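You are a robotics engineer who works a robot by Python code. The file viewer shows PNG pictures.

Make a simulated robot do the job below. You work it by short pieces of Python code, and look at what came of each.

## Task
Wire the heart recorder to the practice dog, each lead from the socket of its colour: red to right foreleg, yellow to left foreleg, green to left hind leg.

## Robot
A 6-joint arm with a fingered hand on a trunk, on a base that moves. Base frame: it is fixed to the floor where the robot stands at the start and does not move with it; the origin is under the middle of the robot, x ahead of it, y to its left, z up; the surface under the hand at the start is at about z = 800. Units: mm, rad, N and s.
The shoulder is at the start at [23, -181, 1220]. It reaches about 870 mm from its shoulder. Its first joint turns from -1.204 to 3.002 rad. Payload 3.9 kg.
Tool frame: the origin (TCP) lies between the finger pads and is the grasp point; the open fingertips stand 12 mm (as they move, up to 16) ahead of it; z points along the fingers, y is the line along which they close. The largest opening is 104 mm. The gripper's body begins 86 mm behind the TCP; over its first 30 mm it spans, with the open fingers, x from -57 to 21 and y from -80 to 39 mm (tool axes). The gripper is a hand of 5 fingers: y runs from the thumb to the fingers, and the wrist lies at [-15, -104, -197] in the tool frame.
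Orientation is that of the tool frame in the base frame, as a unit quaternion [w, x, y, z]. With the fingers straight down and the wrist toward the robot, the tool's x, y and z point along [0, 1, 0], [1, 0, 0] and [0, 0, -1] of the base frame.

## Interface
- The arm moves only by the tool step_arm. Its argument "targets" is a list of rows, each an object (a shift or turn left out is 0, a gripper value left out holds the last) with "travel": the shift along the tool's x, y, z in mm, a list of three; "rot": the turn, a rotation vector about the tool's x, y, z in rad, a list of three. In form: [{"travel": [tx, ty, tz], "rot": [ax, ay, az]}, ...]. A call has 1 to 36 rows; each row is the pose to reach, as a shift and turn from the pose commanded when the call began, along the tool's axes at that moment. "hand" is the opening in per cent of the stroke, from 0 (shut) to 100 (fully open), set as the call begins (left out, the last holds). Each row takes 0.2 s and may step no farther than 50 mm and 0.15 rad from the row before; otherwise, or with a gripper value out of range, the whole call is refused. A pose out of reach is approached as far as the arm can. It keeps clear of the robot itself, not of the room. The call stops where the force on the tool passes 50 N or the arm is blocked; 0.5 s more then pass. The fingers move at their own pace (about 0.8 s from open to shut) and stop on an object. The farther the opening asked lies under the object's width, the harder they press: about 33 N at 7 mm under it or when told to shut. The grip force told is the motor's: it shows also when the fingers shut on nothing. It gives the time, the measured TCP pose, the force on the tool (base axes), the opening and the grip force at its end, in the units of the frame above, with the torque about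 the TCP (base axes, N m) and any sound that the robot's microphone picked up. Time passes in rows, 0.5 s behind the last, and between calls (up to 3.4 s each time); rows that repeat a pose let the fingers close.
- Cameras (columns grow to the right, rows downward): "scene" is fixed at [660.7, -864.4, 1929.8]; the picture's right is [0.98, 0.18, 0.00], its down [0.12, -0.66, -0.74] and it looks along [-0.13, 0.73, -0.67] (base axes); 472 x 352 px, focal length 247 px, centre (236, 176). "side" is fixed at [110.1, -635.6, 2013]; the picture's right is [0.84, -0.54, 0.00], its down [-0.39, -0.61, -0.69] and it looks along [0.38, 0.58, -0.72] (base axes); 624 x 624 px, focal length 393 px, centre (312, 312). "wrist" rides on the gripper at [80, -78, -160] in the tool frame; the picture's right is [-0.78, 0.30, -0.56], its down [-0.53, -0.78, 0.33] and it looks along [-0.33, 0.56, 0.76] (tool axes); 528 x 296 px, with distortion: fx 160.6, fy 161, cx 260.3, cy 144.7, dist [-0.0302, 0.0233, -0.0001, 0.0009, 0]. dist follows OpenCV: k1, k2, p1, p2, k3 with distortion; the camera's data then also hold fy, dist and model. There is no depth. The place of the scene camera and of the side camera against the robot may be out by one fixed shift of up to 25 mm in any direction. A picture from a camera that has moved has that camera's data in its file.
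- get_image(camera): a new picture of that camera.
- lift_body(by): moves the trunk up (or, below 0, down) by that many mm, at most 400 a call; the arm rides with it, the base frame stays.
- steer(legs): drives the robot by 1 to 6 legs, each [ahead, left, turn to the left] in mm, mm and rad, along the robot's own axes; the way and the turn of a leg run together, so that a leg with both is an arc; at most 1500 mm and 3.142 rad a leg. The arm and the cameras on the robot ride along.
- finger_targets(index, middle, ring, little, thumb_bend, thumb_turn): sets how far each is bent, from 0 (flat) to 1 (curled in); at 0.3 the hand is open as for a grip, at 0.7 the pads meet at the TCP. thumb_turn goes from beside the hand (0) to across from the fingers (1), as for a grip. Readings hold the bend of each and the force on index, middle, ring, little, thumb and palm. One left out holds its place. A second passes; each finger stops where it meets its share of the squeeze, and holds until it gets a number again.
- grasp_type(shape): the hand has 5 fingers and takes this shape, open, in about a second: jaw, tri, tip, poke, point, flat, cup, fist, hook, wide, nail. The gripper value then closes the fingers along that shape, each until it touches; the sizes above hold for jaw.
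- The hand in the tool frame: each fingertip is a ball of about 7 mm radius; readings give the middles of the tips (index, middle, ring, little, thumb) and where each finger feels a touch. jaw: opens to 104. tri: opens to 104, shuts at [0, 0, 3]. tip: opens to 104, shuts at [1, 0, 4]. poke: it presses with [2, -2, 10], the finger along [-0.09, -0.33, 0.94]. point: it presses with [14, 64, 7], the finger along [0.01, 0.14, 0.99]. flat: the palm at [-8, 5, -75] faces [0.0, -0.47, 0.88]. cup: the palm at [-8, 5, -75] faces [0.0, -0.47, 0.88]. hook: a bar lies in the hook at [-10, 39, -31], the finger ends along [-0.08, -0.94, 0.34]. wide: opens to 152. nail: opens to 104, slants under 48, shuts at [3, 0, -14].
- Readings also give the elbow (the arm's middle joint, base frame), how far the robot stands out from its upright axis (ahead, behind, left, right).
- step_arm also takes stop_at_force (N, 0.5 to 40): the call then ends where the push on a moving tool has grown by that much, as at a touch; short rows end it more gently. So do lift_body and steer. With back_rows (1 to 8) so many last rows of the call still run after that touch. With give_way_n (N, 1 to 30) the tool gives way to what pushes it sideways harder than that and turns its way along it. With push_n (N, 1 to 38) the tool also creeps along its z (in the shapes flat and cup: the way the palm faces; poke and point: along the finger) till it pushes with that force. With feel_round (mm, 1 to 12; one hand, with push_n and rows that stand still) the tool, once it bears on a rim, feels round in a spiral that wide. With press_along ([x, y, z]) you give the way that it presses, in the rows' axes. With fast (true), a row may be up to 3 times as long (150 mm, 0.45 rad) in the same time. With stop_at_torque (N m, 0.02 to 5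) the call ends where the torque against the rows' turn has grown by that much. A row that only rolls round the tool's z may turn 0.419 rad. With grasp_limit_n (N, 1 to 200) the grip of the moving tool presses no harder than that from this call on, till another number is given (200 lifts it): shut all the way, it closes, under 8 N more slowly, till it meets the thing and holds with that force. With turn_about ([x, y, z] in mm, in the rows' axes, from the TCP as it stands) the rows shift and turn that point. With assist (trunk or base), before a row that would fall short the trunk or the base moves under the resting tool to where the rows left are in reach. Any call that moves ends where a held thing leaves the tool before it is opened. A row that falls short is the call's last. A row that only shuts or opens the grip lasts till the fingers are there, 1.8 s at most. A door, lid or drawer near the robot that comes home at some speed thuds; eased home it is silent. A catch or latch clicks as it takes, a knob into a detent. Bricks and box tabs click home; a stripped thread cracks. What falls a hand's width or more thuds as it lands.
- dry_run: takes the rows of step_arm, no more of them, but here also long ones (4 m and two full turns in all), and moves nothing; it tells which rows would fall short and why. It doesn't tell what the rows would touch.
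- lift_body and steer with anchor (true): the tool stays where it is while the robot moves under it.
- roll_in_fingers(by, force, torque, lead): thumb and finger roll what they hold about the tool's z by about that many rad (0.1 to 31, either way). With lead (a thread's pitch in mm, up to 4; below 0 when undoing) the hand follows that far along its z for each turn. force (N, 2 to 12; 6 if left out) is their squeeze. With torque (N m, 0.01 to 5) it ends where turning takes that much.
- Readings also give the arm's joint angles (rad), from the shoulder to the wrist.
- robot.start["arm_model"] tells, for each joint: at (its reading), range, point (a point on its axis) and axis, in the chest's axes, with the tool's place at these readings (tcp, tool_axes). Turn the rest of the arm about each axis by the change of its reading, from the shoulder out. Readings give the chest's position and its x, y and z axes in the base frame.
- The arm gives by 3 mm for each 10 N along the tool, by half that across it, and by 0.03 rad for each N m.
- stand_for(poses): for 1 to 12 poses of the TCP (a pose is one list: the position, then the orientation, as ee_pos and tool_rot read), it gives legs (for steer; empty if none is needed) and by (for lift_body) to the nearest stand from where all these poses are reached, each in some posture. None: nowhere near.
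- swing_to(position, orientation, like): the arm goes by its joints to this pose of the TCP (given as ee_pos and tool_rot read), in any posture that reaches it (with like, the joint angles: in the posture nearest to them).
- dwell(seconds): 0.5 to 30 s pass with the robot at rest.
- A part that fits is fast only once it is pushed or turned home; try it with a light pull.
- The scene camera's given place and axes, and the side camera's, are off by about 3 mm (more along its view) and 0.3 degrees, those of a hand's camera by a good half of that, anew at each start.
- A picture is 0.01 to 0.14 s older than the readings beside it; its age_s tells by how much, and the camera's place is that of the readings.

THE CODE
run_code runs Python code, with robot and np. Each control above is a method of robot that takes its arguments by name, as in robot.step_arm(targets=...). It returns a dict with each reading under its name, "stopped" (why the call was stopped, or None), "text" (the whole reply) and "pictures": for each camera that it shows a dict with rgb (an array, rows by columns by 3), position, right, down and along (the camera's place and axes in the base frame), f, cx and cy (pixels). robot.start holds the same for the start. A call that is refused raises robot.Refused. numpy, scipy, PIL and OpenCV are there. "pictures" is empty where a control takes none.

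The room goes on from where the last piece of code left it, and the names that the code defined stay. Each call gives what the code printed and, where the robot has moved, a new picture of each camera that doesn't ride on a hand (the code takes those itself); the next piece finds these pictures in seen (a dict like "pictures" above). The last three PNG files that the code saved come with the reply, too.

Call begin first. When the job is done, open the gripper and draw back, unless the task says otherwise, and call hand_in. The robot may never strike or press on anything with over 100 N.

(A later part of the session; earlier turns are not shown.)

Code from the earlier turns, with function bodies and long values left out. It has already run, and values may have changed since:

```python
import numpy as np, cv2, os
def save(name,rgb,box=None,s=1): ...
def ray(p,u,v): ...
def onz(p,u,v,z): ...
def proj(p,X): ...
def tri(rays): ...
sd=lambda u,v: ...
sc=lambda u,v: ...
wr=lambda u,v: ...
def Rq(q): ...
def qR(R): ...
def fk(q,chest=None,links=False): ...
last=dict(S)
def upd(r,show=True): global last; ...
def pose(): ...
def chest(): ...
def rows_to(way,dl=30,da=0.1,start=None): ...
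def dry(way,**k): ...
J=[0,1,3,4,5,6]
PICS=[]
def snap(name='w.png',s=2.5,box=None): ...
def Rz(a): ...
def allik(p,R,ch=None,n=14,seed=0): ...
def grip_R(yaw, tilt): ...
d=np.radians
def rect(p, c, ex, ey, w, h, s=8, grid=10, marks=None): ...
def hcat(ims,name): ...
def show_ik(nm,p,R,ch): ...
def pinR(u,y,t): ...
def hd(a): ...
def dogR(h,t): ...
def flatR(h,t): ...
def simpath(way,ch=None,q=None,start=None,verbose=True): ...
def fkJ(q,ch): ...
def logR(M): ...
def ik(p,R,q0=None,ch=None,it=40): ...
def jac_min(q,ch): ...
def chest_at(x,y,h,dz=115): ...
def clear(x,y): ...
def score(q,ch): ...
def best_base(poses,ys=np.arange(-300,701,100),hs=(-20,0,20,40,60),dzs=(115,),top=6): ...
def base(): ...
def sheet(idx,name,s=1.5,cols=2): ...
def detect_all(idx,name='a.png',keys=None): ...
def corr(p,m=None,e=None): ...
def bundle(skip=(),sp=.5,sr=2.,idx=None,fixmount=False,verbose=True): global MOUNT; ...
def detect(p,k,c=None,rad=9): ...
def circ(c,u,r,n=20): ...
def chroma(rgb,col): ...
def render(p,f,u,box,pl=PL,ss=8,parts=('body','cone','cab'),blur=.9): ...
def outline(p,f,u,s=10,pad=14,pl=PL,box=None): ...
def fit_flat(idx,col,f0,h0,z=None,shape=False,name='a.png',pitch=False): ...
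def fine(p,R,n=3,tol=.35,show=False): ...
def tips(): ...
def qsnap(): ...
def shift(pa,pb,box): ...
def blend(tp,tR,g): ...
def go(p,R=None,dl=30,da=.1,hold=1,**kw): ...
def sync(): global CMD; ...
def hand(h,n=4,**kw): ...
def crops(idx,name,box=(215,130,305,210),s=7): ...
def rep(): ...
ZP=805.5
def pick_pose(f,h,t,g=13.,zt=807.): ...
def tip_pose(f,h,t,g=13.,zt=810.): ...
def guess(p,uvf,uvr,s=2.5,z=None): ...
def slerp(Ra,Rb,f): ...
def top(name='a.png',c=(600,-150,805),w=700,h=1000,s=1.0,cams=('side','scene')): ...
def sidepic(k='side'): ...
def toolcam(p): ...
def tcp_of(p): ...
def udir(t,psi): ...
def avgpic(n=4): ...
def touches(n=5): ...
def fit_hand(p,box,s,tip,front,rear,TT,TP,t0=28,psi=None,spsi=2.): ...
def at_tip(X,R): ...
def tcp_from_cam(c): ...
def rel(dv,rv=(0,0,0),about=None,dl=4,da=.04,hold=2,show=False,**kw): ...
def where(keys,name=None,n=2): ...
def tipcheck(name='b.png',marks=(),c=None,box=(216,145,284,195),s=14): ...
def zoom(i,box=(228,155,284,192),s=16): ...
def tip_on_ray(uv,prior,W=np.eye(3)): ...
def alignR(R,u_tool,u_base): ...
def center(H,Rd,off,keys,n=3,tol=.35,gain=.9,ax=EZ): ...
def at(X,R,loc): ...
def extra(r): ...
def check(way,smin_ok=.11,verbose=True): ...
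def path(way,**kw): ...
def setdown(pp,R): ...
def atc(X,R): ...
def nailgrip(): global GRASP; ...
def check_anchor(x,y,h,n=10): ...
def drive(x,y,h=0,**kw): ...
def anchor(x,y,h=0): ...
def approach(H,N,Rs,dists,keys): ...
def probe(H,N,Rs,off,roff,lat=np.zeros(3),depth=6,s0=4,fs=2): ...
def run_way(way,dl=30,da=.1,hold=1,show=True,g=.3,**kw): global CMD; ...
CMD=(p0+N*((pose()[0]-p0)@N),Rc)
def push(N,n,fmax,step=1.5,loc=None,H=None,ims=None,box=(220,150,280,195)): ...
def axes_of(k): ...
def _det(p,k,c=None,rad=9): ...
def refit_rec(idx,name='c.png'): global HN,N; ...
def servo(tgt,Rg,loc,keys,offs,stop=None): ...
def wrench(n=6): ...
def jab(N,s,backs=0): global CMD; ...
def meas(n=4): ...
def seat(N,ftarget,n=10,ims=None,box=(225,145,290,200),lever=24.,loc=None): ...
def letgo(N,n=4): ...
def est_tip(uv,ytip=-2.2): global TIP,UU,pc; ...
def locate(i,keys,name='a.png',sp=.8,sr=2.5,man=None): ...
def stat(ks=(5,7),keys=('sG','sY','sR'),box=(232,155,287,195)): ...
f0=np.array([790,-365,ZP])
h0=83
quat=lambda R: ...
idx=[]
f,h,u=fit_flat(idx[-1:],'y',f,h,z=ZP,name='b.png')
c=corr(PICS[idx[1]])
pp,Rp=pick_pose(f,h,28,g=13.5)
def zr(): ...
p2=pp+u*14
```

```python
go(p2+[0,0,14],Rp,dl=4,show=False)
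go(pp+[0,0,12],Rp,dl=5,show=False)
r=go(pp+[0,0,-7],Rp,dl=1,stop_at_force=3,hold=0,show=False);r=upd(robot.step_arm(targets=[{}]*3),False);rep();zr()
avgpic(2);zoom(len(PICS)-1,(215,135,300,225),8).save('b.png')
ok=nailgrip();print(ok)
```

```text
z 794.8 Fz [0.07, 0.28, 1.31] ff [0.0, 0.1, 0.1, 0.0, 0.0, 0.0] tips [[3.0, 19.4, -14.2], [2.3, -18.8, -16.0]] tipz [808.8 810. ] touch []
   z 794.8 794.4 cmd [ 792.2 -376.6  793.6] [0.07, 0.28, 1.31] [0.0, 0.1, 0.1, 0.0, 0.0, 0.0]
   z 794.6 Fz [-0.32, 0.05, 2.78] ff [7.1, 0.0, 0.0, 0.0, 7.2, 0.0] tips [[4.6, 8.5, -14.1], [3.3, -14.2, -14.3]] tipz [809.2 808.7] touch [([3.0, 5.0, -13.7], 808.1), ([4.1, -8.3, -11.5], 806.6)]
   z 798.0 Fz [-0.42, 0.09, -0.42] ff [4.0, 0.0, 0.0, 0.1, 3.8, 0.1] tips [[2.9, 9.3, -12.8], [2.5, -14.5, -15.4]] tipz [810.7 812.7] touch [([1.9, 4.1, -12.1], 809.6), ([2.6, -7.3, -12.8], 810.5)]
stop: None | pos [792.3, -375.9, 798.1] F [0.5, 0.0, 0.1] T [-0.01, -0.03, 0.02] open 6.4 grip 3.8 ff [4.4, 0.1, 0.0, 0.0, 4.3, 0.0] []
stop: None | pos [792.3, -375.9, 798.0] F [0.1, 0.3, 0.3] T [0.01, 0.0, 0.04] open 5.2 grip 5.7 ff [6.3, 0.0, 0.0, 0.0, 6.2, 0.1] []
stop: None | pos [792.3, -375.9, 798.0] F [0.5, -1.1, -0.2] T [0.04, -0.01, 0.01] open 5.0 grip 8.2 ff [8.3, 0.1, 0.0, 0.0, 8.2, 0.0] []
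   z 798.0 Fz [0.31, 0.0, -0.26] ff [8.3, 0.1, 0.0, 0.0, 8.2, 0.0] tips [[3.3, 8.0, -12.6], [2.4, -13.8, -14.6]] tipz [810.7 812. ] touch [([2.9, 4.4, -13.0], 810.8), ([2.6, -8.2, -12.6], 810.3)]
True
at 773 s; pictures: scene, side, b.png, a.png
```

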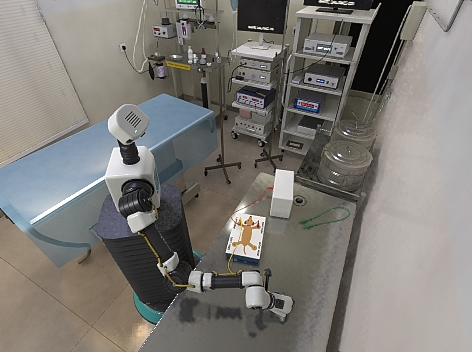

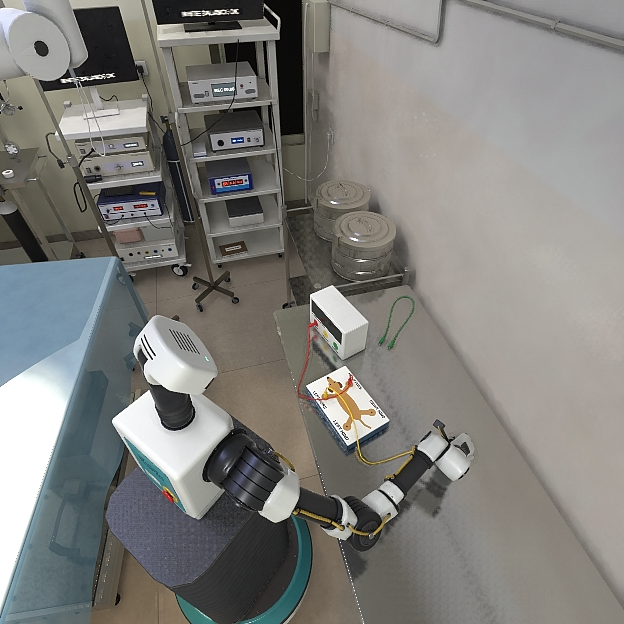

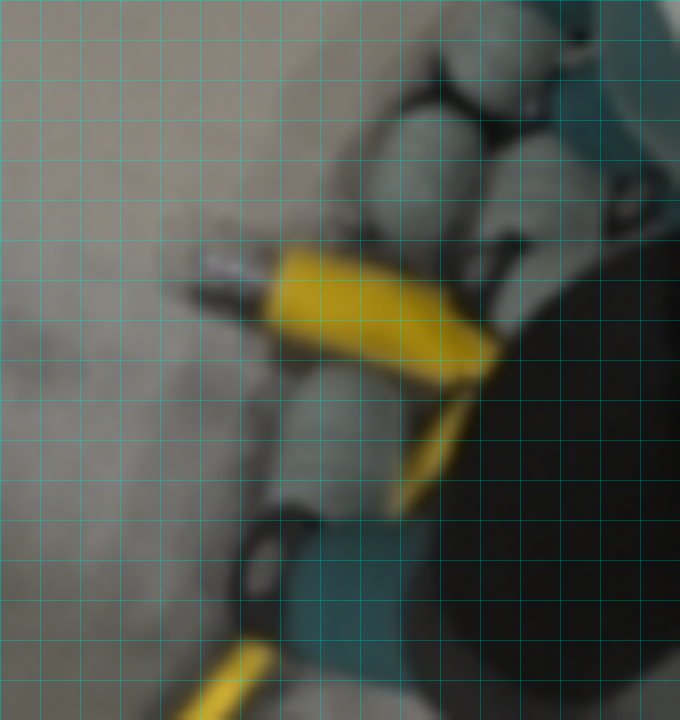

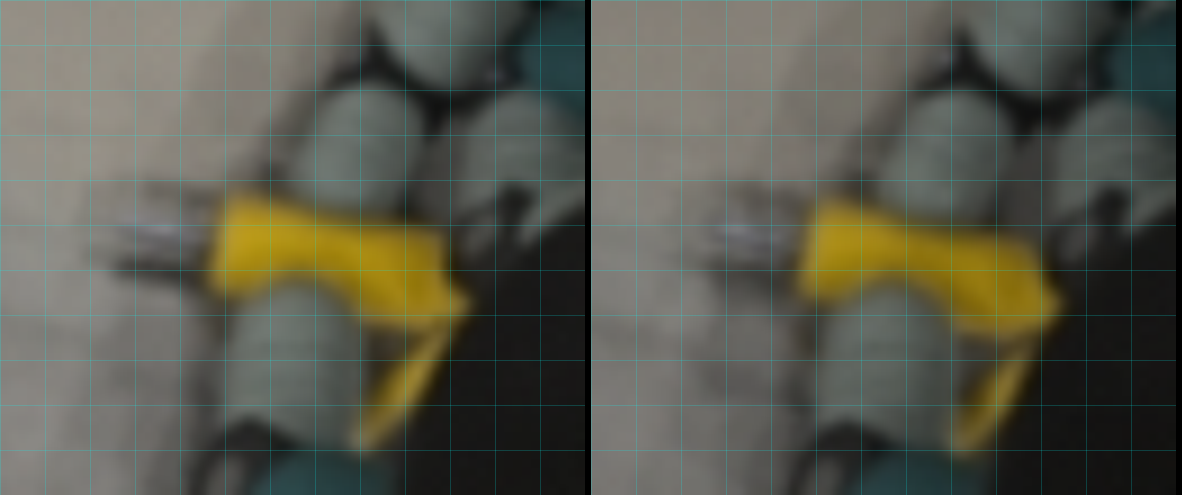

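```python
rel([0,0,24],dl=4,hold=2);rel([-10,10,40],dl=8,hold=2);rep();avgpic(3)
zoom(len(PICS)-1).save('a.png');save('w.png',PICS[-1]['rgb'],None,2.5)
def sim(plan,b=None,dz=None,q=None,P=None):
    b=base() if b is None else np.array(b,float);dz=last['chest position'][2]-1220.5 if dz is None else dz;q=np.array(last['joint angles'] if q is None else q,float);p,R=CMD if P is None else P
    for st in plan:
        n=10;smin=9;emax=0;q2=9;b1,dz1,p1,R1=b,dz,p,R
        if st[0]=='go':p1,R1=np.array(st[1],float),st[2]
        if st[0] in('ride','anchor'):b1=np.array([st[1],st[2],d(st[3])])
        if st[0]=='lift':dz1=dz+st[1];p1=p+[0,0,st[1]]
        if st[0]=='alift':dz1=dz+st[1]
        if st[0]=='ride':
            T=Rz(b1[2]-b[2]);p1=T@(p-[b[0],b[1],0])+[b1[0],b1[1],0];R1=T@R
        for i in range(1,n+1):
            if st[0]=='ride' and i<n:continue
            ch=chest_at(*(b+(b1-b)*i/n),dz+(dz1-dz)*i/n);q,e=ik(p+(p1-p)*i/n,slerp(R,R1,i/n),q,ch);smin=min(smin,jac_min(q,ch));emax=max(emax,e);q2=min(q2,q[1])
        b,dz,p,R=b1,dz1,p1,R1
        print(st[0],p.round(),'base',b[:2].round(),round(np.degrees(b[2])),'q',q[J].round(2),'smin %.2f err %.3f q2 %.2f'%(smin,emax,q2),'clear',np.round(clear(*b[:2])),'elbow',fk(q,ch,True)[2][3].round())
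    return b,dz,q,(p,R)
def do(plan,dl=20,da=.08):
    for st in plan:
        if st[0]=='go':r=path([(np.array(st[1],float),st[2])],dl=dl,da=da,show=False)
        if st[0]=='ride':r=drive(*st[1:])
        if st[0]=='anchor':r=anchor(*st[1:])
        if st[0]=='lift':r=upd(robot.lift_body(by=st[1]));sync()
        if st[0]=='alift':r=upd(robot.lift_body(by=st[1],anchor=True));sync()
        print('   ->',pose()[0].round(),'open',r['opening'],'F',r['force'],extra(r))
        if r['stopped']:print('STOP',r['stopped']);return False
    return True
plan=[('go',(690,-250,915),flatR(75,28)),('lift',115),('anchor',120,-20,0),('go',(640,-240,1020),flatR(65,28)),('anchor',165,130,0),('go',(590,-200,1020),flatR(58,28)),
('ride',205,270,0),('go',(590,-80,1020),flatR(40,28)),('ride',250,420,0),('go',(590,50,990),flatR(20,28)),('ride',296,560,0),('go',(615,175,940),flatR(5,27)),('anchor',322,596,0),('go',(640,192,842),flatR(-1,26))]
sim(plan);
```

```text
z 863.0 Fz [0.14, 0.64, 0.16] ff [8.2, 0.1, 0.0, 0.0, 8.1, 0.0] tips [[3.3, 8.0, -12.6], [3.3, -13.1, -15.0]] tipz [875.7 877.7] touch [([3.0, 3.4, -12.0], 875.0), ([3.4, -8.1, -13.6], 876.6)]
go [ 690. -250.  915.] base [  88. -139.] 21 q [ 0.22  0.44  2.01  0.32 -1.37  0.97] smin 0.32 err 0.000 q2 0.44 clear [322. 454.] elbow [ 300. -406.  931.]
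lift [ 690. -250. 1030.] base [  88. -139.] 21 q [ 0.22  0.41  1.96  0.3  -1.37  0.94] smin 0.32 err 0.000 q2 0.41 clear [322. 454.] elbow [ 297. -398. 1047.]
anchor [ 690. -250. 1030.] base [120. -20.] 0 q [ 0.42  0.21  1.78  0.41 -1.42  0.53] smin 0.35 err 0.000 q2 0.21 clear [328. 435.] elbow [ 289. -272. 1053.]
go [ 640. -240. 1020.] base [120. -20.] 0 q [ 0.25  0.11  1.99  0.19 -1.45  0.68] smin 0.36 err 0.000 q2 0.11 clear [328. 435.] elbow [ 239. -242. 1025.]
anchor [ 640. -240. 1020.] base [165. 130.] 0 q [-0.06  0.9   2.01  0.74 -1.01  0.99] smin 0.22 err 0.000 q2 0.18 clear [331. 414.] elbow [ 192. -314. 1131.]
go [ 590. -200. 1020.] base [165. 130.] 0 q [-0.28  0.91  2.25  0.46 -1.05  1.34] smin 0.13 err 0.000 q2 0.91 clear [331. 414.] elbow [ 147. -316. 1135.]
ride [ 630.  -60. 1020.] base [205. 270.] 0 q [-0.28  0.91  2.25  0.46 -1.05  1.34] smin 0.13 err 0.000 q2 0.91 clear [335. 393.] elbow [ 187. -176. 1135.]
go [ 590.  -80. 1020.] base [205. 270.] 0 q [-0.5   1.02  2.36  0.15 -1.14  1.85] smin 0.05 err 0.000 q2 0.93 clear [335. 393.] elbow [ 158. -196. 1171.]
ride [ 635.   70. 1020.] base [250. 420.] 0 q [-0.5   1.02  2.36  0.15 -1.14  1.85] smin 0.05 err 0.000 q2 1.02 clear [338. 373.] elbow [ 203.  -46. 1171.]
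go [590.  50. 990.] base [250. 420.] 0 q [-0.48  0.62  2.37 -0.14 -1.39  1.82] smin 0.06 err 0.000 q2 0.62 clear [338. 373.] elbow [ 161.   44. 1084.]
ride [636. 190. 990.] base [296. 560.] 0 q [-0.48  0.62  2.37 -0.14 -1.39  1.82] smin 0.14 err 0.000 q2 0.62 clear [337. 357.] elbow [ 207.  184. 1084.]
go [615. 175. 940.] base [296. 560.] 0 q [-0.43  0.35  2.22 -0.38 -1.42  1.84] smin 0.15 err 0.000 q2 0.35 clear [337. 357.] elbow [ 202.  263. 1042.]
anchor [615. 175. 940.] base [322. 596.] 0 q [-0.64  0.68  2.25 -0.24 -1.36  2.17] smin 0.16 err 0.000 q2 0.37 clear [323. 366.] elbow [ 201.  203. 1114.]
go [640. 192. 842.] base [322. 596.] 0 q [-0.39  0.26  1.88 -0.5  -1.2   2.  ] smin 0.19 err 0.000 q2 0.26 clear [323. 366.] elbow [ 236.  328. 1030.]
at 776 s; pictures: scene, side, a.png, w.png
```

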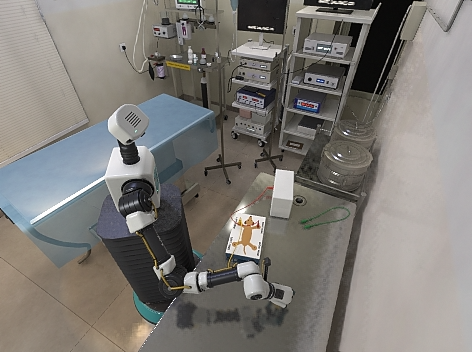

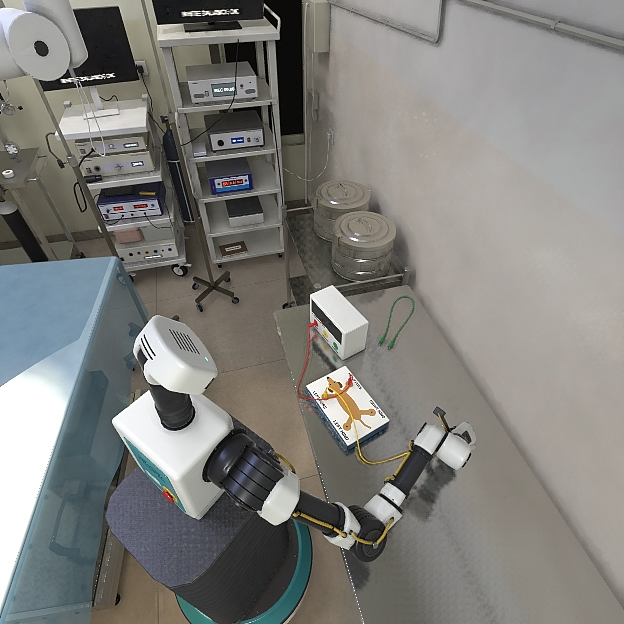

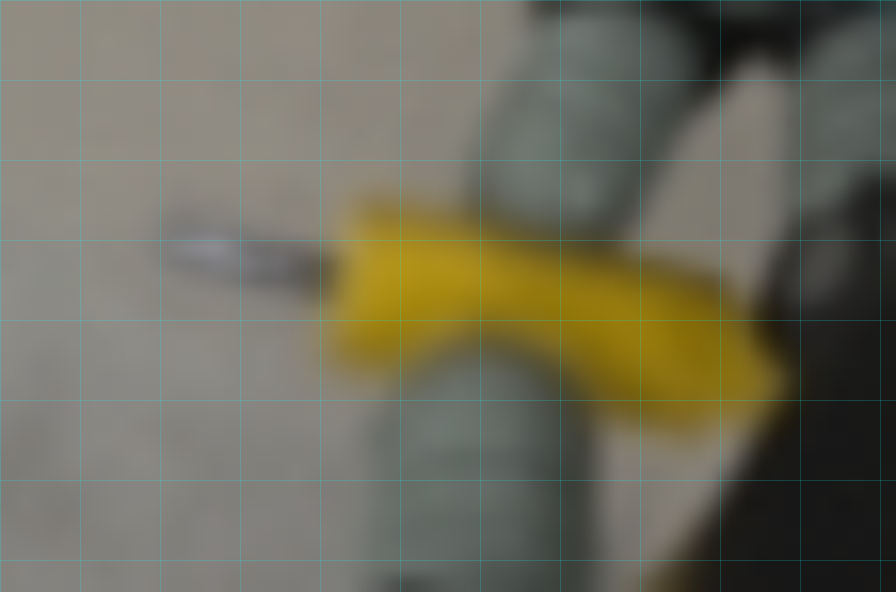

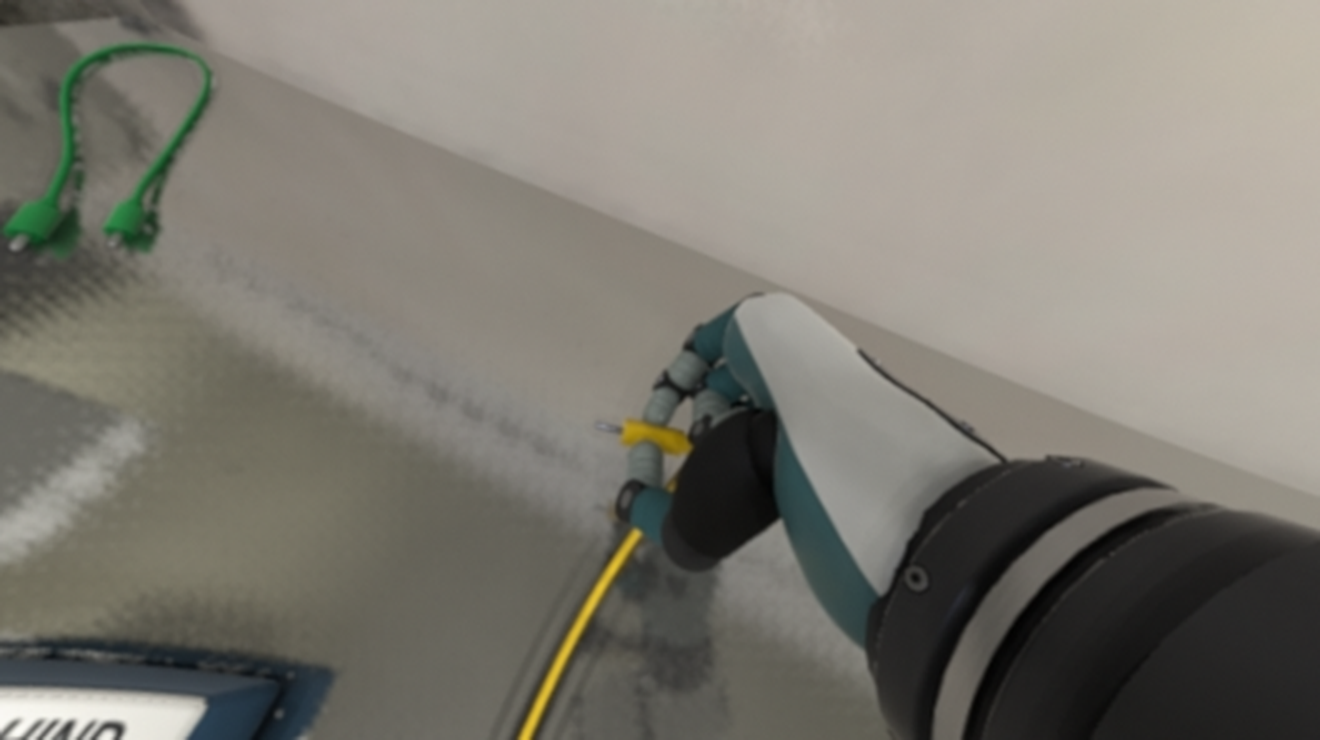

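```python
plan1=[('go',(690,-250,925),flatR(75,28)),('lift',115),('anchor',120,-20,0),('go',(650,-240,1020),flatR(60,28)),('anchor',160,90,0),('go',(610,-160,1020),flatR(45,28))]
plan2=[('ride',200,230,0),('go',(615,-30,1005),flatR(20,28)),('anchor',225,290,0),('ride',255,390,0),('go',(615,70,975),flatR(3,27)),('anchor',275,440,0),('ride',300,540,0),('go',(620,175,920),flatR(-1,27)),('anchor',320,596,0),('go',(640,192,842),flatR(-1,26))]
sim(plan1+plan2);
```

```text
go [ 690. -250.  925.] base [  88. -139.] 21 q [ 0.24  0.45  2.02  0.33 -1.4   0.98] smin 0.31 err 0.000 q2 0.45 clear [322. 454.] elbow [ 305. -408.  933.]
lift [ 690. -250. 1040.] base [  88. -139.] 21 q [ 0.23  0.42  1.97  0.31 -1.4   0.95] smin 0.31 err 0.000 q2 0.42 clear [322. 454.] elbow [ 302. -399. 1050.]
anchor [ 690. -250. 1040.] base [120. -20.] 0 q [ 0.43  0.21  1.79  0.41 -1.45  0.53] smin 0.34 err 0.000 q2 0.21 clear [328. 435.] elbow [ 293. -273. 1056.]
go [ 650. -240. 1020.] base [120. -20.] 0 q [ 0.27  0.06  1.96  0.08 -1.44  0.72] smin 0.38 err 0.000 q2 0.06 clear [328. 435.] elbow [ 246. -223. 1026.]
anchor [ 650. -240. 1020.] base [160.  90.] 0 q [ 0.06  0.61  2.04  0.49 -1.24  0.97] smin 0.28 err 0.000 q2 0.10 clear [323. 426.] elbow [ 216. -283. 1068.]
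go [ 610. -160. 1020.] base [160.  90.] 0 q [ 0.05  0.04  2.22 -0.13 -1.49  0.92] smin 0.28 err 0.000 q2 0.04 clear [323. 426.] elbow [ 214. -106. 1008.]
ride [ 650.  -20. 1020.] base [200. 230.] 0 q [ 0.05  0.04  2.22 -0.13 -1.49  0.92] smin 0.29 err 0.000 q2 0.04 clear [328. 405.] elbow [ 254.   34. 1008.]
go [ 615.  -30. 1005.] base [200. 230.] 0 q [-0.02 -0.23  2.18 -0.63 -1.43  1.15] smin 0.29 err 0.000 q2 -0.23 clear [328. 405.] elbow [ 232.  121. 1014.]
anchor [ 615.  -30. 1005.] base [225. 290.] 0 q [-0.13  0.12  2.28 -0.36 -1.52  1.34] smin 0.26 err 0.000 q2 -0.20 clear [322. 403.] elbow [ 221.   66. 1007.]
ride [ 645.   70. 1005.] base [255. 390.] 0 q [-0.13  0.12  2.28 -0.36 -1.52  1.34] smin 0.26 err 0.000 q2 0.12 clear [324. 390.] elbow [ 251.  166. 1007.]
go [615.  70. 975.] base [255. 390.] 0 q [-0.17 -0.07  2.19 -0.68 -1.51  1.51] smin 0.27 err 0.000 q2 -0.07 clear [324. 390.] elbow [ 239.  230. 1006.]
anchor [615.  70. 975.] base [275. 440.] 0 q [-0.28  0.23  2.26 -0.44 -1.57  1.7 ] smin 0.26 err 0.000 q2 -0.05 clear [320. 387.] elbow [ 225.  179. 1019.]
ride [640. 170. 975.] base [300. 540.] 0 q [-0.28  0.23  2.26 -0.44 -1.57  1.7 ] smin 0.26 err 0.000 q2 0.23 clear [327. 369.] elbow [ 250.  279. 1019.]
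go [620. 175. 920.] base [300. 540.] 0 q [-0.36  0.14  2.14 -0.56 -1.41  1.81] smin 0.27 err 0.000 q2 0.14 clear [327. 369.] elbow [ 220.  310. 1020.]
anchor [620. 175. 920.] base [320. 596.] 0 q [-0.51  0.48  2.16 -0.34 -1.4   2.07] smin 0.25 err 0.000 q2 0.17 clear [325. 364.] elbow [ 212.  258. 1067.]
go [640. 192. 842.] base [320. 596.] 0 q [-0.39  0.26  1.87 -0.5  -1.2   2.  ] smin 0.27 err 0.000 q2 0.26 clear [325. 364.] elbow [ 236.  328. 1029.]
at 776 s; pictures: none, as the robot has not moved
```

```python
plan2[1]=('go',(610,-55,1005),flatR(25,28));plan2[2]=('anchor',225,290,0);plan2[4]=('go',(615,50,975),flatR(3,27));plan2[5]=('anchor',268,420,0);plan2[6]=('ride',300,535,0)
sim(plan1+plan2);print('----')
do(plan1);snap();top('b.png',(680,-50,805),600,800,1.0)
```

```text
go [ 690. -250.  925.] base [  88. -139.] 21 q [ 0.24  0.45  2.02  0.33 -1.4   0.98] smin 0.31 err 0.000 q2 0.45 clear [322. 454.] elbow [ 305. -408.  933.]
lift [ 690. -250. 1040.] base [  88. -139.] 21 q [ 0.23  0.42  1.97  0.31 -1.4   0.95] smin 0.31 err 0.000 q2 0.42 clear [322. 454.] elbow [ 302. -399. 1050.]
anchor [ 690. -250. 1040.] base [120. -20.] 0 q [ 0.43  0.21  1.79  0.41 -1.45  0.53] smin 0.34 err 0.000 q2 0.21 clear [328. 435.] elbow [ 293. -273. 1056.]
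go [ 650. -240. 1020.] base [120. -20.] 0 q [ 0.27  0.06  1.96  0.08 -1.44  0.72] smin 0.38 err 0.000 q2 0.06 clear [328. 435.] elbow [ 246. -223. 1026.]
anchor [ 650. -240. 1020.] base [160.  90.] 0 q [ 0.06  0.61  2.04  0.49 -1.24  0.97] smin 0.28 err 0.000 q2 0.10 clear [323. 426.] elbow [ 216. -283. 1068.]
go [ 610. -160. 1020.] base [160.  90.] 0 q [ 0.05  0.04  2.22 -0.13 -1.49  0.92] smin 0.28 err 0.000 q2 0.04 clear [323. 426.] elbow [ 214. -106. 1008.]
ride [ 650.  -20. 1020.] base [200. 230.] 0 q [ 0.05  0.04  2.22 -0.13 -1.49  0.92] smin 0.29 err 0.000 q2 0.04 clear [328. 405.] elbow [ 254.   34. 1008.]
go [ 610.  -55. 1005.] base [200. 230.] 0 q [-0.06 -0.04  2.24 -0.42 -1.48  1.17] smin 0.29 err 0.000 q2 -0.04 clear [328. 405.] elbow [ 219.   57. 1005.]
anchor [ 610.  -55. 1005.] base [225. 290.] 0 q [-0.23  0.4   2.32 -0.14 -1.47  1.49] smin 0.20 err 0.000 q2 0.00 clear [322. 403.] elbow [ 193.  -23. 1034.]
ride [ 640.   45. 1005.] base [255. 390.] 0 q [-0.23  0.4   2.32 -0.14 -1.47  1.49] smin 0.20 err 0.000 q2 0.40 clear [324. 390.] elbow [ 223.   77. 1034.]
go [615.  50. 975.] base [255. 390.] 0 q [-0.18  0.04  2.2  -0.59 -1.54  1.57] smin 0.22 err 0.000 q2 0.04 clear [324. 390.] elbow [ 235.  193. 1006.]
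anchor [615.  50. 975.] base [268. 420.] 0 q [-0.25  0.23  2.24 -0.45 -1.57  1.69] smin 0.27 err 0.000 q2 0.06 clear [321. 389.] elbow [ 226.  161. 1017.]
ride [647. 165. 975.] base [300. 535.] 0 q [-0.25  0.23  2.24 -0.45 -1.57  1.69] smin 0.27 err 0.000 q2 0.23 clear [325. 371.] elbow [ 258.  276. 1017.]
go [620. 175. 920.] base [300. 535.] 0 q [-0.36  0.11  2.14 -0.58 -1.4   1.8 ] smin 0.28 err 0.000 q2 0.11 clear [325. 371.] elbow [ 221.  314. 1019.]
anchor [620. 175. 920.] base [320. 596.] 0 q [-0.51  0.48  2.16 -0.34 -1.4   2.07] smin 0.25 err 0.000 q2 0.15 clear [325. 364.] elbow [ 212.  258. 1067.]
go [640. 192. 842.] base [320. 596.] 0 q [-0.39  0.26  1.87 -0.5  -1.2   2.  ] smin 0.27 err 0.000 q2 0.26 clear [325. 364.] elbow [ 236.  328. 1029.]
----
[ 690. -250.  925.] q [ 0.23  0.46  2.03  0.34 -1.4   0.98] smin 0.30 err 0.000 q2min 0.46 elbow [ 305. -409.  934.]
   -> [ 689. -248.  923.] open 5.0 F [0.0, 0.5, 0.2] []
stop: None | pos [688.6, -250.3, 1036.4] F [0.3, -0.8, -0.5] T [0.03, -0.01, -0.02] open 5.0 grip 8.4 ff [7.9, 0.0, 0.1, 0.0, 8.0, 0.0] []
   -> [ 689. -250. 1036.] open 5.0 F [0.3, -0.8, -0.5] []
anchor q [ 0.43  0.21  1.79  0.41 -1.44  0.53] smin 0.34 err 0.000 q2min 0.21 clear [328. 435.]
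stop: None | pos [688.4, -251.8, 1038.0] F [0.1, -0.7, -0.5] T [0.01, 0.01, 0.01] open 5.0 grip 8.2 ff [7.9, 0.1, 0.0, 0.0, 8.0, 0.0] []
base [117.6   -41.8     0.359] []
   -> [ 688. -252. 1038.] open 5.0 F [0.1, -0.7, -0.5] []
[ 650. -240. 1020.] q [-0.24  0.85  2.21  0.26 -1.21  1.57] smin 0.10 err 0.000 q2min 0.85 elbow [ 253. -447. 1117.]
Traceback (most recent call last):
  File "code122", line 3, in <module>
    do(plan1);snap();top('b.png',(680,-50,805),600,800,1.0)
    ~~^^^^^^^
  File "code120", line 21, in do
    if st[0]=='go':r=path([(np.array(st[1],float),st[2])],dl=dl,da=da,show=False)
                     ~~~~^^^^^^^^^^^^^^^^^^^^^^^^^^^^^^^^^^^^^^^^^^^^^^^^^^^^^^^^
  File "code59", line 13, in path
    assert check(way),'path not ok'
           ~~~~~^^^^^
AssertionError: path not ok
at 783 s; pictures: scene, side
```

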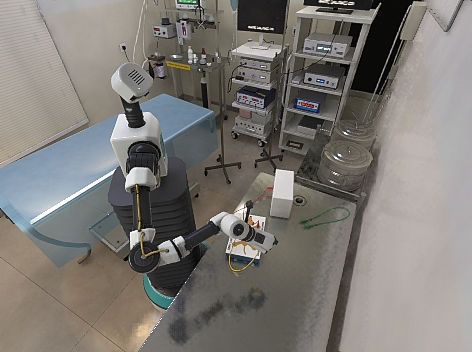

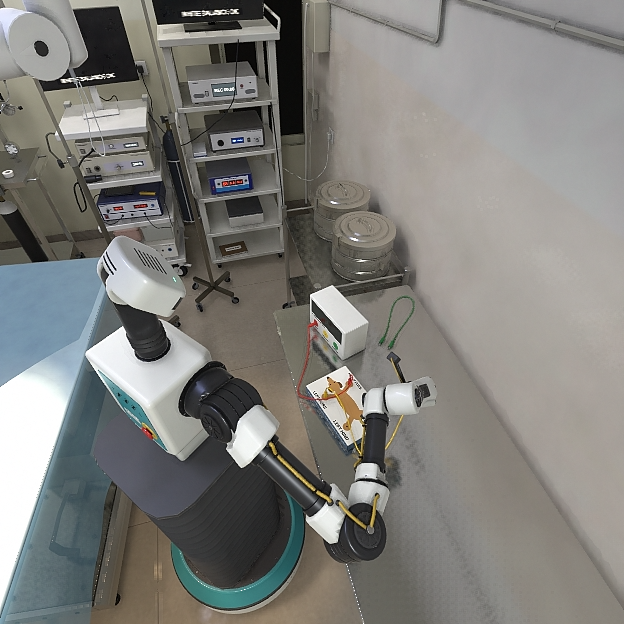

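```python
print(last['text'][:600])
b=base();r=anchor(b[0],b[1],0);print(r['text'][:300])
sim([('anchor',120,-20,0)]+plan1[3:])
```

```text
t: 783.4
ee_pos: [688.4, -251.8, 1038.0]
tool_rot: [-0.148, 0.77, 0.591, 0.192]
force: [0.1, -0.7, -0.5]
wrist_torque: [0.01, 0.01, 0.01]
opening: 5.0
grasp_force: 8.2
shape: nail
bend: [0.75, 1.0, 1.0, 1.0, 0.5, 1.0]
finger forces: [7.9, 0.1, 0.0, 0.0, 8.0, 0.0]
fingertips: [[3.3, 8.0, -12.6], [-9.1, -2.1, -59.4], [-25.0, -4.1, -64.9], [-36.9, -5.5, -70.9], [3.3, -13.1, -15.0]]
touch: [[3.9, 4.6, -12.5], -, -, -, [2.4, -8.5, -12.7]]
joint angles: [-0.208, 1.114, 0.0, 2.077, 0.621, -0.932, 1.381]
elbow: [292.6, -482.8, 1189.8]
trunk travel left (down, up): [-439.0, 19.0]
robot x, y, heading: [
anchor q [ 0.44  0.14  1.79  0.35 -1.45  0.52] smin 0.19 err 0.000 q2min 0.14 clear [324. 441.]
stop: None | pos [689.7, -247.8, 1037.9] F [0.9, -0.6, -0.4] T [0.05, 0.0, -0.02] open 5.0 grip 8.4 ff [7.7, 0.0, 0.1, 0.0, 7.7, 0.1] []
base [113.8   -40.3     0.005] []
t: 786.8
ee_pos: [689.7, -247.8, 1037.9]
tool_rot: [-0.148, 0.77, 0.591, 0.191]
force: [0.9, -0.6, -0.4]
wrist_torque: [0.05, 0.0, -0.02]
opening: 5.0
grasp_force: 8.4
shape: nail
bend: [0.75, 1.0, 1.0, 1.0, 0.5, 1.0]
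finger forces: [7.7, 0.0, 0.1, 0.0, 7.7, 0.1]
fingertips: [[4.9, 7.6, -14.2], [-9.
anchor [ 690. -248. 1038.] base [120. -20.] 0 q [ 0.43  0.2   1.79  0.4  -1.44  0.53] smin 0.42 err 0.000 q2 0.14 clear [328. 435.] elbow [ 292. -270. 1056.]
go [ 650. -240. 1020.] base [120. -20.] 0 q [ 0.27  0.06  1.96  0.08 -1.43  0.72] smin 0.38 err 0.000 q2 0.06 clear [328. 435.] elbow [ 246. -223. 1027.]
anchor [ 650. -240. 1020.] base [160.  90.] 0 q [ 0.06  0.61  2.04  0.49 -1.24  0.97] smin 0.29 err 0.000 q2 0.10 clear [323. 426.] elbow [ 216. -283. 1069.]
go [ 610. -160. 1020.] base [160.  90.] 0 q [ 0.04  0.04  2.22 -0.13 -1.49  0.92] smin 0.28 err 0.000 q2 0.04 clear [323. 426.] elbow [ 214. -106. 1009.]
at 787 s; pictures: scene, side
```

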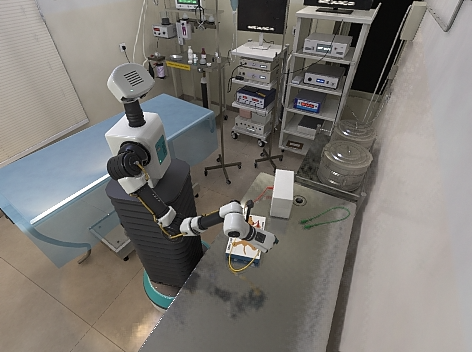

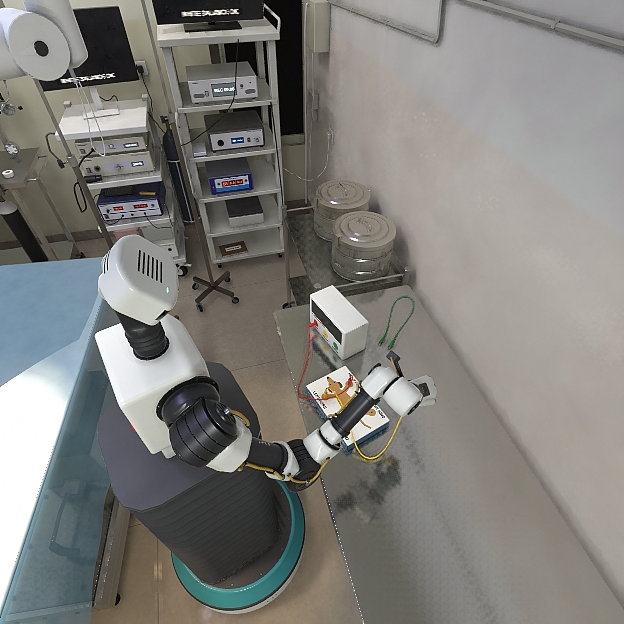

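```python
ok=do([('anchor',120,-20,0)]+plan1[3:]+plan2[:2]);snap()
s=robot.get_image(camera='side')['pictures']['side'];save('a.png',s['rgb'],(260,260,460,500),4)
s=robot.get_image(camera='scene')['pictures']['scene'];save('b.png',s['rgb'],(190,160,320,300),6)
```

```text
anchor q [ 0.43  0.2   1.79  0.4  -1.44  0.53] smin 0.42 err 0.000 q2min 0.14 clear [328. 435.]
stop: None | pos [690.8, -247.4, 1038.6] F [-0.3, 0.2, 0.0] T [0.01, 0.02, 0.0] open 5.0 grip 8.4 ff [7.5, 0.0, 0.0, 0.0, 7.7, 0.0] []
base [123.2   -23.2     0.002] []
   -> [ 691. -247. 1039.] open 5.0 F [-0.3, 0.2, 0.0] []
[ 650. -240. 1020.] q [ 0.26  0.08  1.98  0.09 -1.44  0.73] smin 0.37 err 0.000 q2min 0.08 elbow [ 247. -226. 1024.]
   -> [ 647. -241. 1020.] open 5.0 F [-0.5, -0.3, 0.1] []
anchor q [ 0.06  0.61  2.04  0.49 -1.24  0.97] smin 0.28 err 0.000 q2min 0.10 clear [323. 426.]
stop: None | pos [647.5, -239.5, 1019.5] F [0.4, 0.7, -0.1] T [-0.03, -0.07, 0.01] open 5.0 grip 8.2 ff [7.5, 0.0, 0.1, 0.0, 7.7, 0.1] []
base [157.8    98.      0.002] []
   -> [ 648. -240. 1020.] open 5.0 F [0.4, 0.7, -0.1] []
[ 610. -160. 1020.] q [ 0.04  0.08  2.21 -0.1  -1.49  0.95] smin 0.27 err 0.000 q2min 0.08 elbow [ 212. -113. 1009.]
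   -> [ 612. -160. 1021.] open 4.1 F [-0.1, -1.1, -1.0] []
stop: None | pos [653.6, -24.5, 1020.7] F [0.2, 0.1, -0.4] T [0.01, 0.0, 0.0] open 4.1 grip 8.6 ff [8.1, 0.1, 0.0, 0.1, 7.9, 0.0] []
base [201.1   225.9     0.003] []
   -> [ 654.  -24. 1021.] open 4.1 F [0.2, 0.1, -0.4] []
[ 610.  -55. 1005.] q [-0.07 -0.01  2.25 -0.41 -1.48  1.19] smin 0.28 err 0.000 q2min -0.01 elbow [ 217.   52. 1005.]
   -> [ 630.  -41. 1012.] open 4.1 F [0.3, 0.4, -0.2] []
pic 199
at 798 s; pictures: scene, side, w.png, a.png, b.png
```

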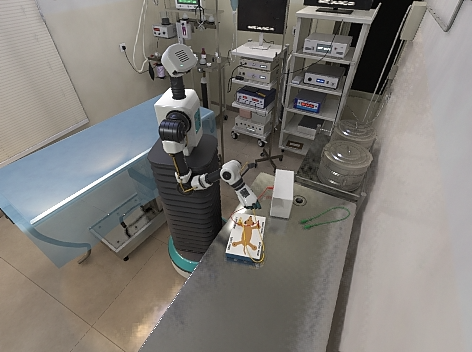

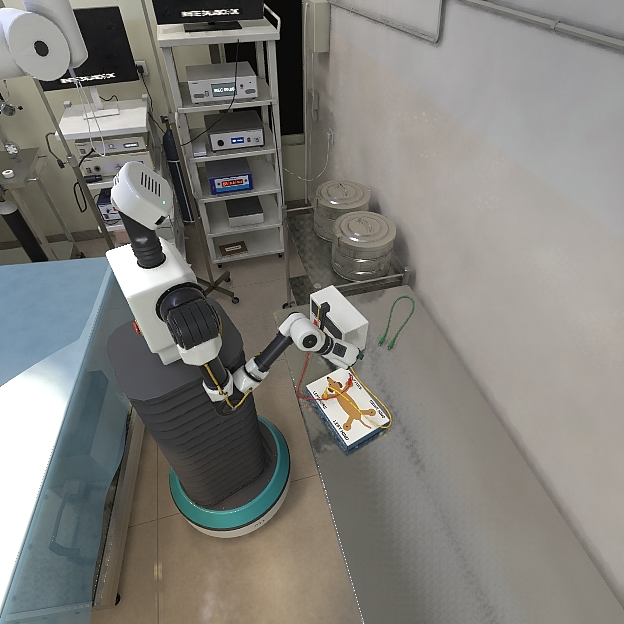

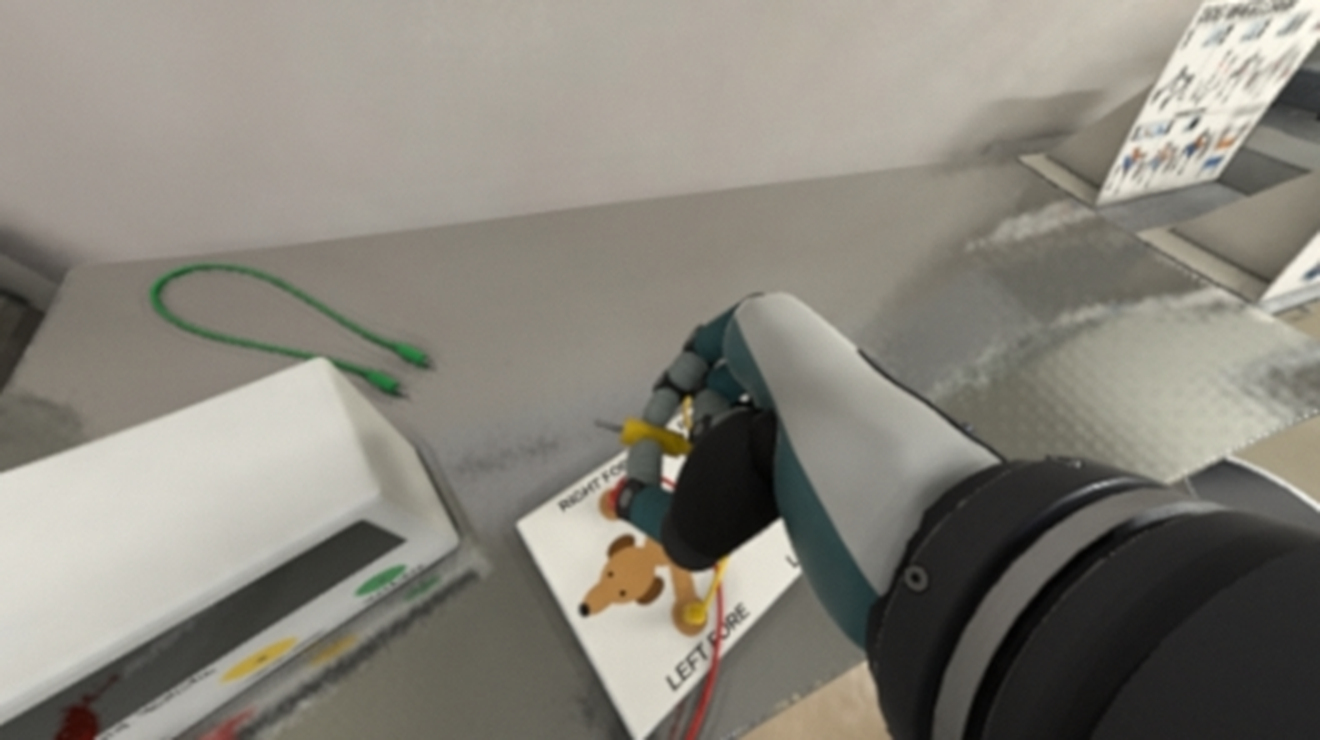

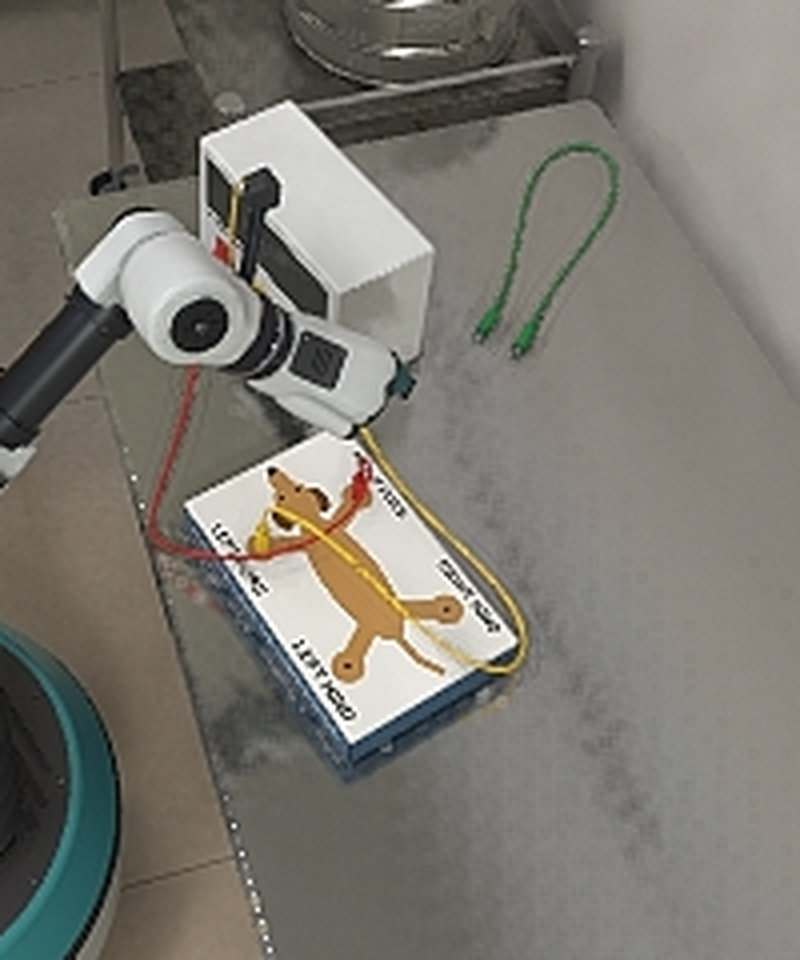

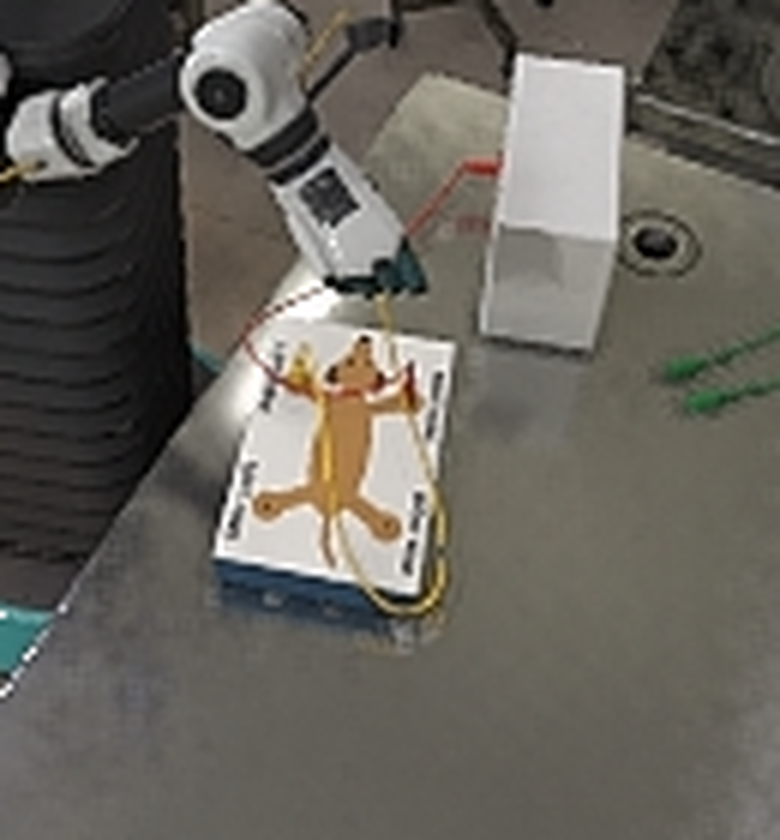

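```python
print(last['text']);print(CMD[0],np.degrees(np.arctan2(CMD[1][1,0],CMD[1][0,0])))
```

```text
t: 798.4
ee_pos: [629.7, -40.8, 1011.6]
tool_rot: [-0.068, 0.929, 0.281, 0.232]
force: [0.3, 0.4, -0.2]
wrist_torque: [0.01, 0.0, -0.03]
opening: 4.1
grasp_force: 8.0
shape: nail
bend: [0.75, 1.0, 1.0, 1.0, 0.5, 1.0]
finger forces: [8.1, 0.0, 0.0, 0.0, 8.0, 0.1]
fingertips: [[3.8, 8.1, -13.7], [-9.1, -2.1, -59.4], [-25.0, -4.1, -64.9], [-36.9, -5.5, -70.9], [3.3, -13.1, -15.0]]
touch: [[2.1, 3.5, -11.8], -, -, -, [2.3, -8.2, -12.5]]
joint angles: [-0.016, 0.0, 0.0, 2.239, -0.307, -1.485, 1.059]
elbow: [235.7, 47.1, 1005.0]
out of reach, approached as far as the arm can: row 4 (row 4: the arm would meet the robot's body; short by 13.0 mm and 0.087 rad)
joints allow a turn about the tool's z of: [0.0, -3.316]
trunk travel left (down, up): [-439.0, 19.0]
robot x, y, heading: [201.0, 225.8, 0.003]
stands out: [452.0, 324.0, 293.0, 345.0]
chest position: [171.0, 226.0, 1335.2]
chest axes: [[1.0, 0.004, -0.0012], [-0.004, 1.0, 0.0019], [0.0013, -0.0019, 1.0]]
[ 629.7  -40.8 1011.6] 33.72384358167474
at 798 s; pictures: none, as the robot has not moved
```

```python
def bases_for(p,R,q0=None,dz=115,hs=(0,),ys=None,cl=(322,350,380),top=4):
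    out=[]
    for y in (np.arange(p[1]+150,p[1]+520,20) if ys is None else ys):
        for c_ in cl:
            x=(448.6-c_+.304*y)/.953
            if clear(x,y)[1]<330:continue
            for h in hs:
                ch=chest_at(x,y,d(h),dz);q,e=ik(np.array(p,float),R,last['joint angles'] if q0 is None else q0,ch,30)
                if e<1e-3: out.append((min(score(q,ch),(q[1]-.05)/.35),round(x),round(y),h,q[J].round(2).tolist(),round(jac_min(q,ch),2)))
    out.sort(key=lambda a:-a[0])
    for o in out[:top]:print('  ',round(o[0],2),o[1:])
    return out
for p,h_ in [((600,-40,1010),30),((575,10,1000),15),((575,90,970),3),((600,170,920),-1)]:
    print(p);bases_for(p,flatR(h_,27))
```

```text
(600, -40, 1010)
   0.71 (171, 310, 0, [-0.08, 0.42, 2.2, -0.04, -1.46, 1.38], np.float64(0.24))
   0.66 (164, 290, 0, [-0.03, 0.28, 2.19, -0.13, -1.49, 1.28], np.float64(0.27))
   0.54 (177, 330, 0, [-0.15, 0.57, 2.21, 0.05, -1.41, 1.5], np.float64(0.21))
   0.54 (196, 290, 0, [-0.14, 0.34, 2.29, -0.12, -1.49, 1.34], np.float64(0.22))
(575, 10, 1000)
   0.63 (193, 380, 0, [-0.2, 0.38, 2.26, -0.23, -1.55, 1.59], np.float64(0.23))
   0.53 (187, 360, 0, [-0.14, 0.24, 2.24, -0.33, -1.56, 1.48], np.float64(0.26))
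   0.42 (200, 400, 0, [-0.27, 0.55, 2.27, -0.13, -1.52, 1.73], np.float64(0.18))
   0.38 (218, 360, 0, [-0.25, 0.28, 2.34, -0.32, -1.55, 1.53], np.float64(0.22))
(575, 90, 970)
   0.56 (250, 460, 0, [-0.34, 0.25, 2.28, -0.44, -1.54, 1.73], np.float64(0.25))
   0.52 (257, 480, 0, [-0.41, 0.4, 2.3, -0.34, -1.54, 1.86], np.float64(0.21))
   0.32 (280, 460, 0, [-0.46, 0.28, 2.35, -0.44, -1.53, 1.79], np.float64(0.22))
   0.32 (263, 500, 0, [-0.49, 0.59, 2.3, -0.24, -1.52, 2.03], np.float64(0.16))
(600, 170, 920)
   0.9 (288, 580, 0, [-0.45, 0.4, 2.14, -0.38, -1.41, 1.99], np.float64(0.28))
   0.74 (311, 560, 0, [-0.51, 0.31, 2.2, -0.46, -1.4, 1.96], np.float64(0.28))
   0.72 (295, 600, 0, [-0.51, 0.53, 2.14, -0.31, -1.4, 2.09], np.float64(0.24))
   0.72 (318, 580, 0, [-0.57, 0.45, 2.2, -0.38, -1.39, 2.07], np.float64(0.24))
at 798 s; pictures: none, as the robot has not moved
```

```python
plan3=[('anchor',170,300,0),('go',(590,-45,1010),flatR(22,27)),('ride',175,345,0),('go',(578,-5,1000),flatR(12,27)),('anchor',195,370,0),('ride',212,460,0),('go',(580,80,975),flatR(3,27))]
sim(plan3);print('---')
ok=do(plan3);snap()
s=robot.get_image(camera='side')['pictures']['side'];save('a.png',s['rgb'],(260,260,460,500),4)
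s=robot.get_image(camera='scene')['pictures']['scene'];save('b.png',s['rgb'],(190,160,320,300),6)
```

```text
anchor [ 630.  -41. 1012.] base [170. 300.] 0 q [ 0.01  0.37  2.12 -0.02 -1.43  1.28] smin 0.28 err 0.000 q2 0.02 clear [378. 349.] elbow [ 211.   -3. 1028.]
go [ 590.  -45. 1010.] base [170. 300.] 0 q [-0.05  0.27  2.2  -0.22 -1.54  1.39] smin 0.27 err 0.000 q2 0.27 clear [378. 349.] elbow [ 192.   26. 1017.]
ride [ 595.    0. 1010.] base [175. 345.] 0 q [-0.05  0.27  2.2  -0.22 -1.54  1.39] smin 0.27 err 0.000 q2 0.27 clear [387. 335.] elbow [ 197.   71. 1017.]
go [ 578.   -5. 1000.] base [175. 345.] 0 q [-0.07  0.18  2.18 -0.39 -1.57  1.47] smin 0.27 err 0.000 q2 0.18 clear [387. 335.] elbow [ 192.  101. 1010.]
anchor [ 578.   -5. 1000.] base [195. 370.] 0 q [-0.17  0.36  2.24 -0.26 -1.58  1.61] smin 0.24 err 0.000 q2 0.20 clear [375. 343.] elbow [ 181.   68. 1027.]
ride [ 595.   85. 1000.] base [212. 460.] 0 q [-0.17  0.36  2.24 -0.26 -1.58  1.61] smin 0.24 err 0.000 q2 0.36 clear [386. 322.] elbow [ 198.  158. 1027.]
go [580.  80. 975.] base [212. 460.] 0 q [-0.19  0.26  2.18 -0.41 -1.57  1.7 ] smin 0.24 err 0.000 q2 0.26 clear [386. 322.] elbow [ 191.  190. 1018.]
---
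anchor q [ 0.01  0.37  2.12 -0.02 -1.43  1.28] smin 0.28 err 0.000 q2min 0.02 clear [378. 349.]
stop: None | pos [628.0, -41.0, 1011.9] F [-0.6, -0.1, 0.5] T [0.0, 0.0, -0.01] open 4.1 grip 8.2 ff [8.0, 0.0, 0.0, 0.1, 7.8, 0.0] []
base [168.9   304.9     0.003] []
   -> [ 628.  -41. 1012.] open 4.1 F [-0.6, -0.1, 0.5] []
[ 590.  -45. 1010.] q [-0.06  0.33  2.19 -0.19 -1.53  1.42] smin 0.26 err 0.000 q2min 0.33 elbow [ 188.   18. 1023.]
   -> [ 591.  -45. 1011.] open 4.5 F [-0.3, -0.4, -0.3] []
stop: None | pos [598.2, -4.4, 1010.3] F [0.8, -0.1, -0.2] T [0.01, 0.02, 0.0] open 4.5 grip 8.2 ff [8.3, 0.1, 0.1, 0.1, 8.1, 0.0] []
base [176.3   345.7    -0.001] []
   -> [ 598.   -4. 1010.] open 4.5 F [0.8, -0.1, -0.2] []
[ 578.   -5. 1000.] q [-0.08  0.21  2.19 -0.37 -1.58  1.49] smin 0.27 err 0.000 q2min 0.21 elbow [ 191.   96. 1012.]
   -> [ 577.   -4. 1000.] open 4.5 F [-0.1, 0.8, -0.2] []
anchor q [-0.17  0.36  2.24 -0.26 -1.57  1.61] smin 0.24 err 0.000 q2min 0.20 clear [375. 343.]
stop: None | pos [577.3, -4.6, 1000.0] F [1.3, 0.7, 0.0] T [-0.02, 0.0, -0.01] open 4.5 grip 8.0 ff [8.3, 0.1, 0.0, 0.0, 8.0, 0.0] []
base [193.8   367.8     0.003] []
   -> [ 577.   -5. 1000.] open 4.5 F [1.3, 0.7, 0.0] []
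stop: None | pos [595.4, 84.3, 1000.0] F [0.4, -0.2, -0.2] T [0.02, 0.02, 0.0] open 4.5 grip 8.0 ff [8.3, 0.0, 0.1, 0.1, 8.1, 0.0] []
base [211.3   455.5     0.004] []
   -> [ 595.   84. 1000.] open 4.5 F [0.4, -0.2, -0.2] []
[580.  80. 975.] q [-0.19  0.28  2.17 -0.4  -1.58  1.71] smin 0.25 err 0.000 q2min 0.28 elbow [ 190.  186. 1018.]
   -> [579.  80. 974.] open 4.5 F [-0.9, 0.4, -0.2] []
pic 200
at 809 s; pictures: scene, side, w.png, a.png, b.png
```

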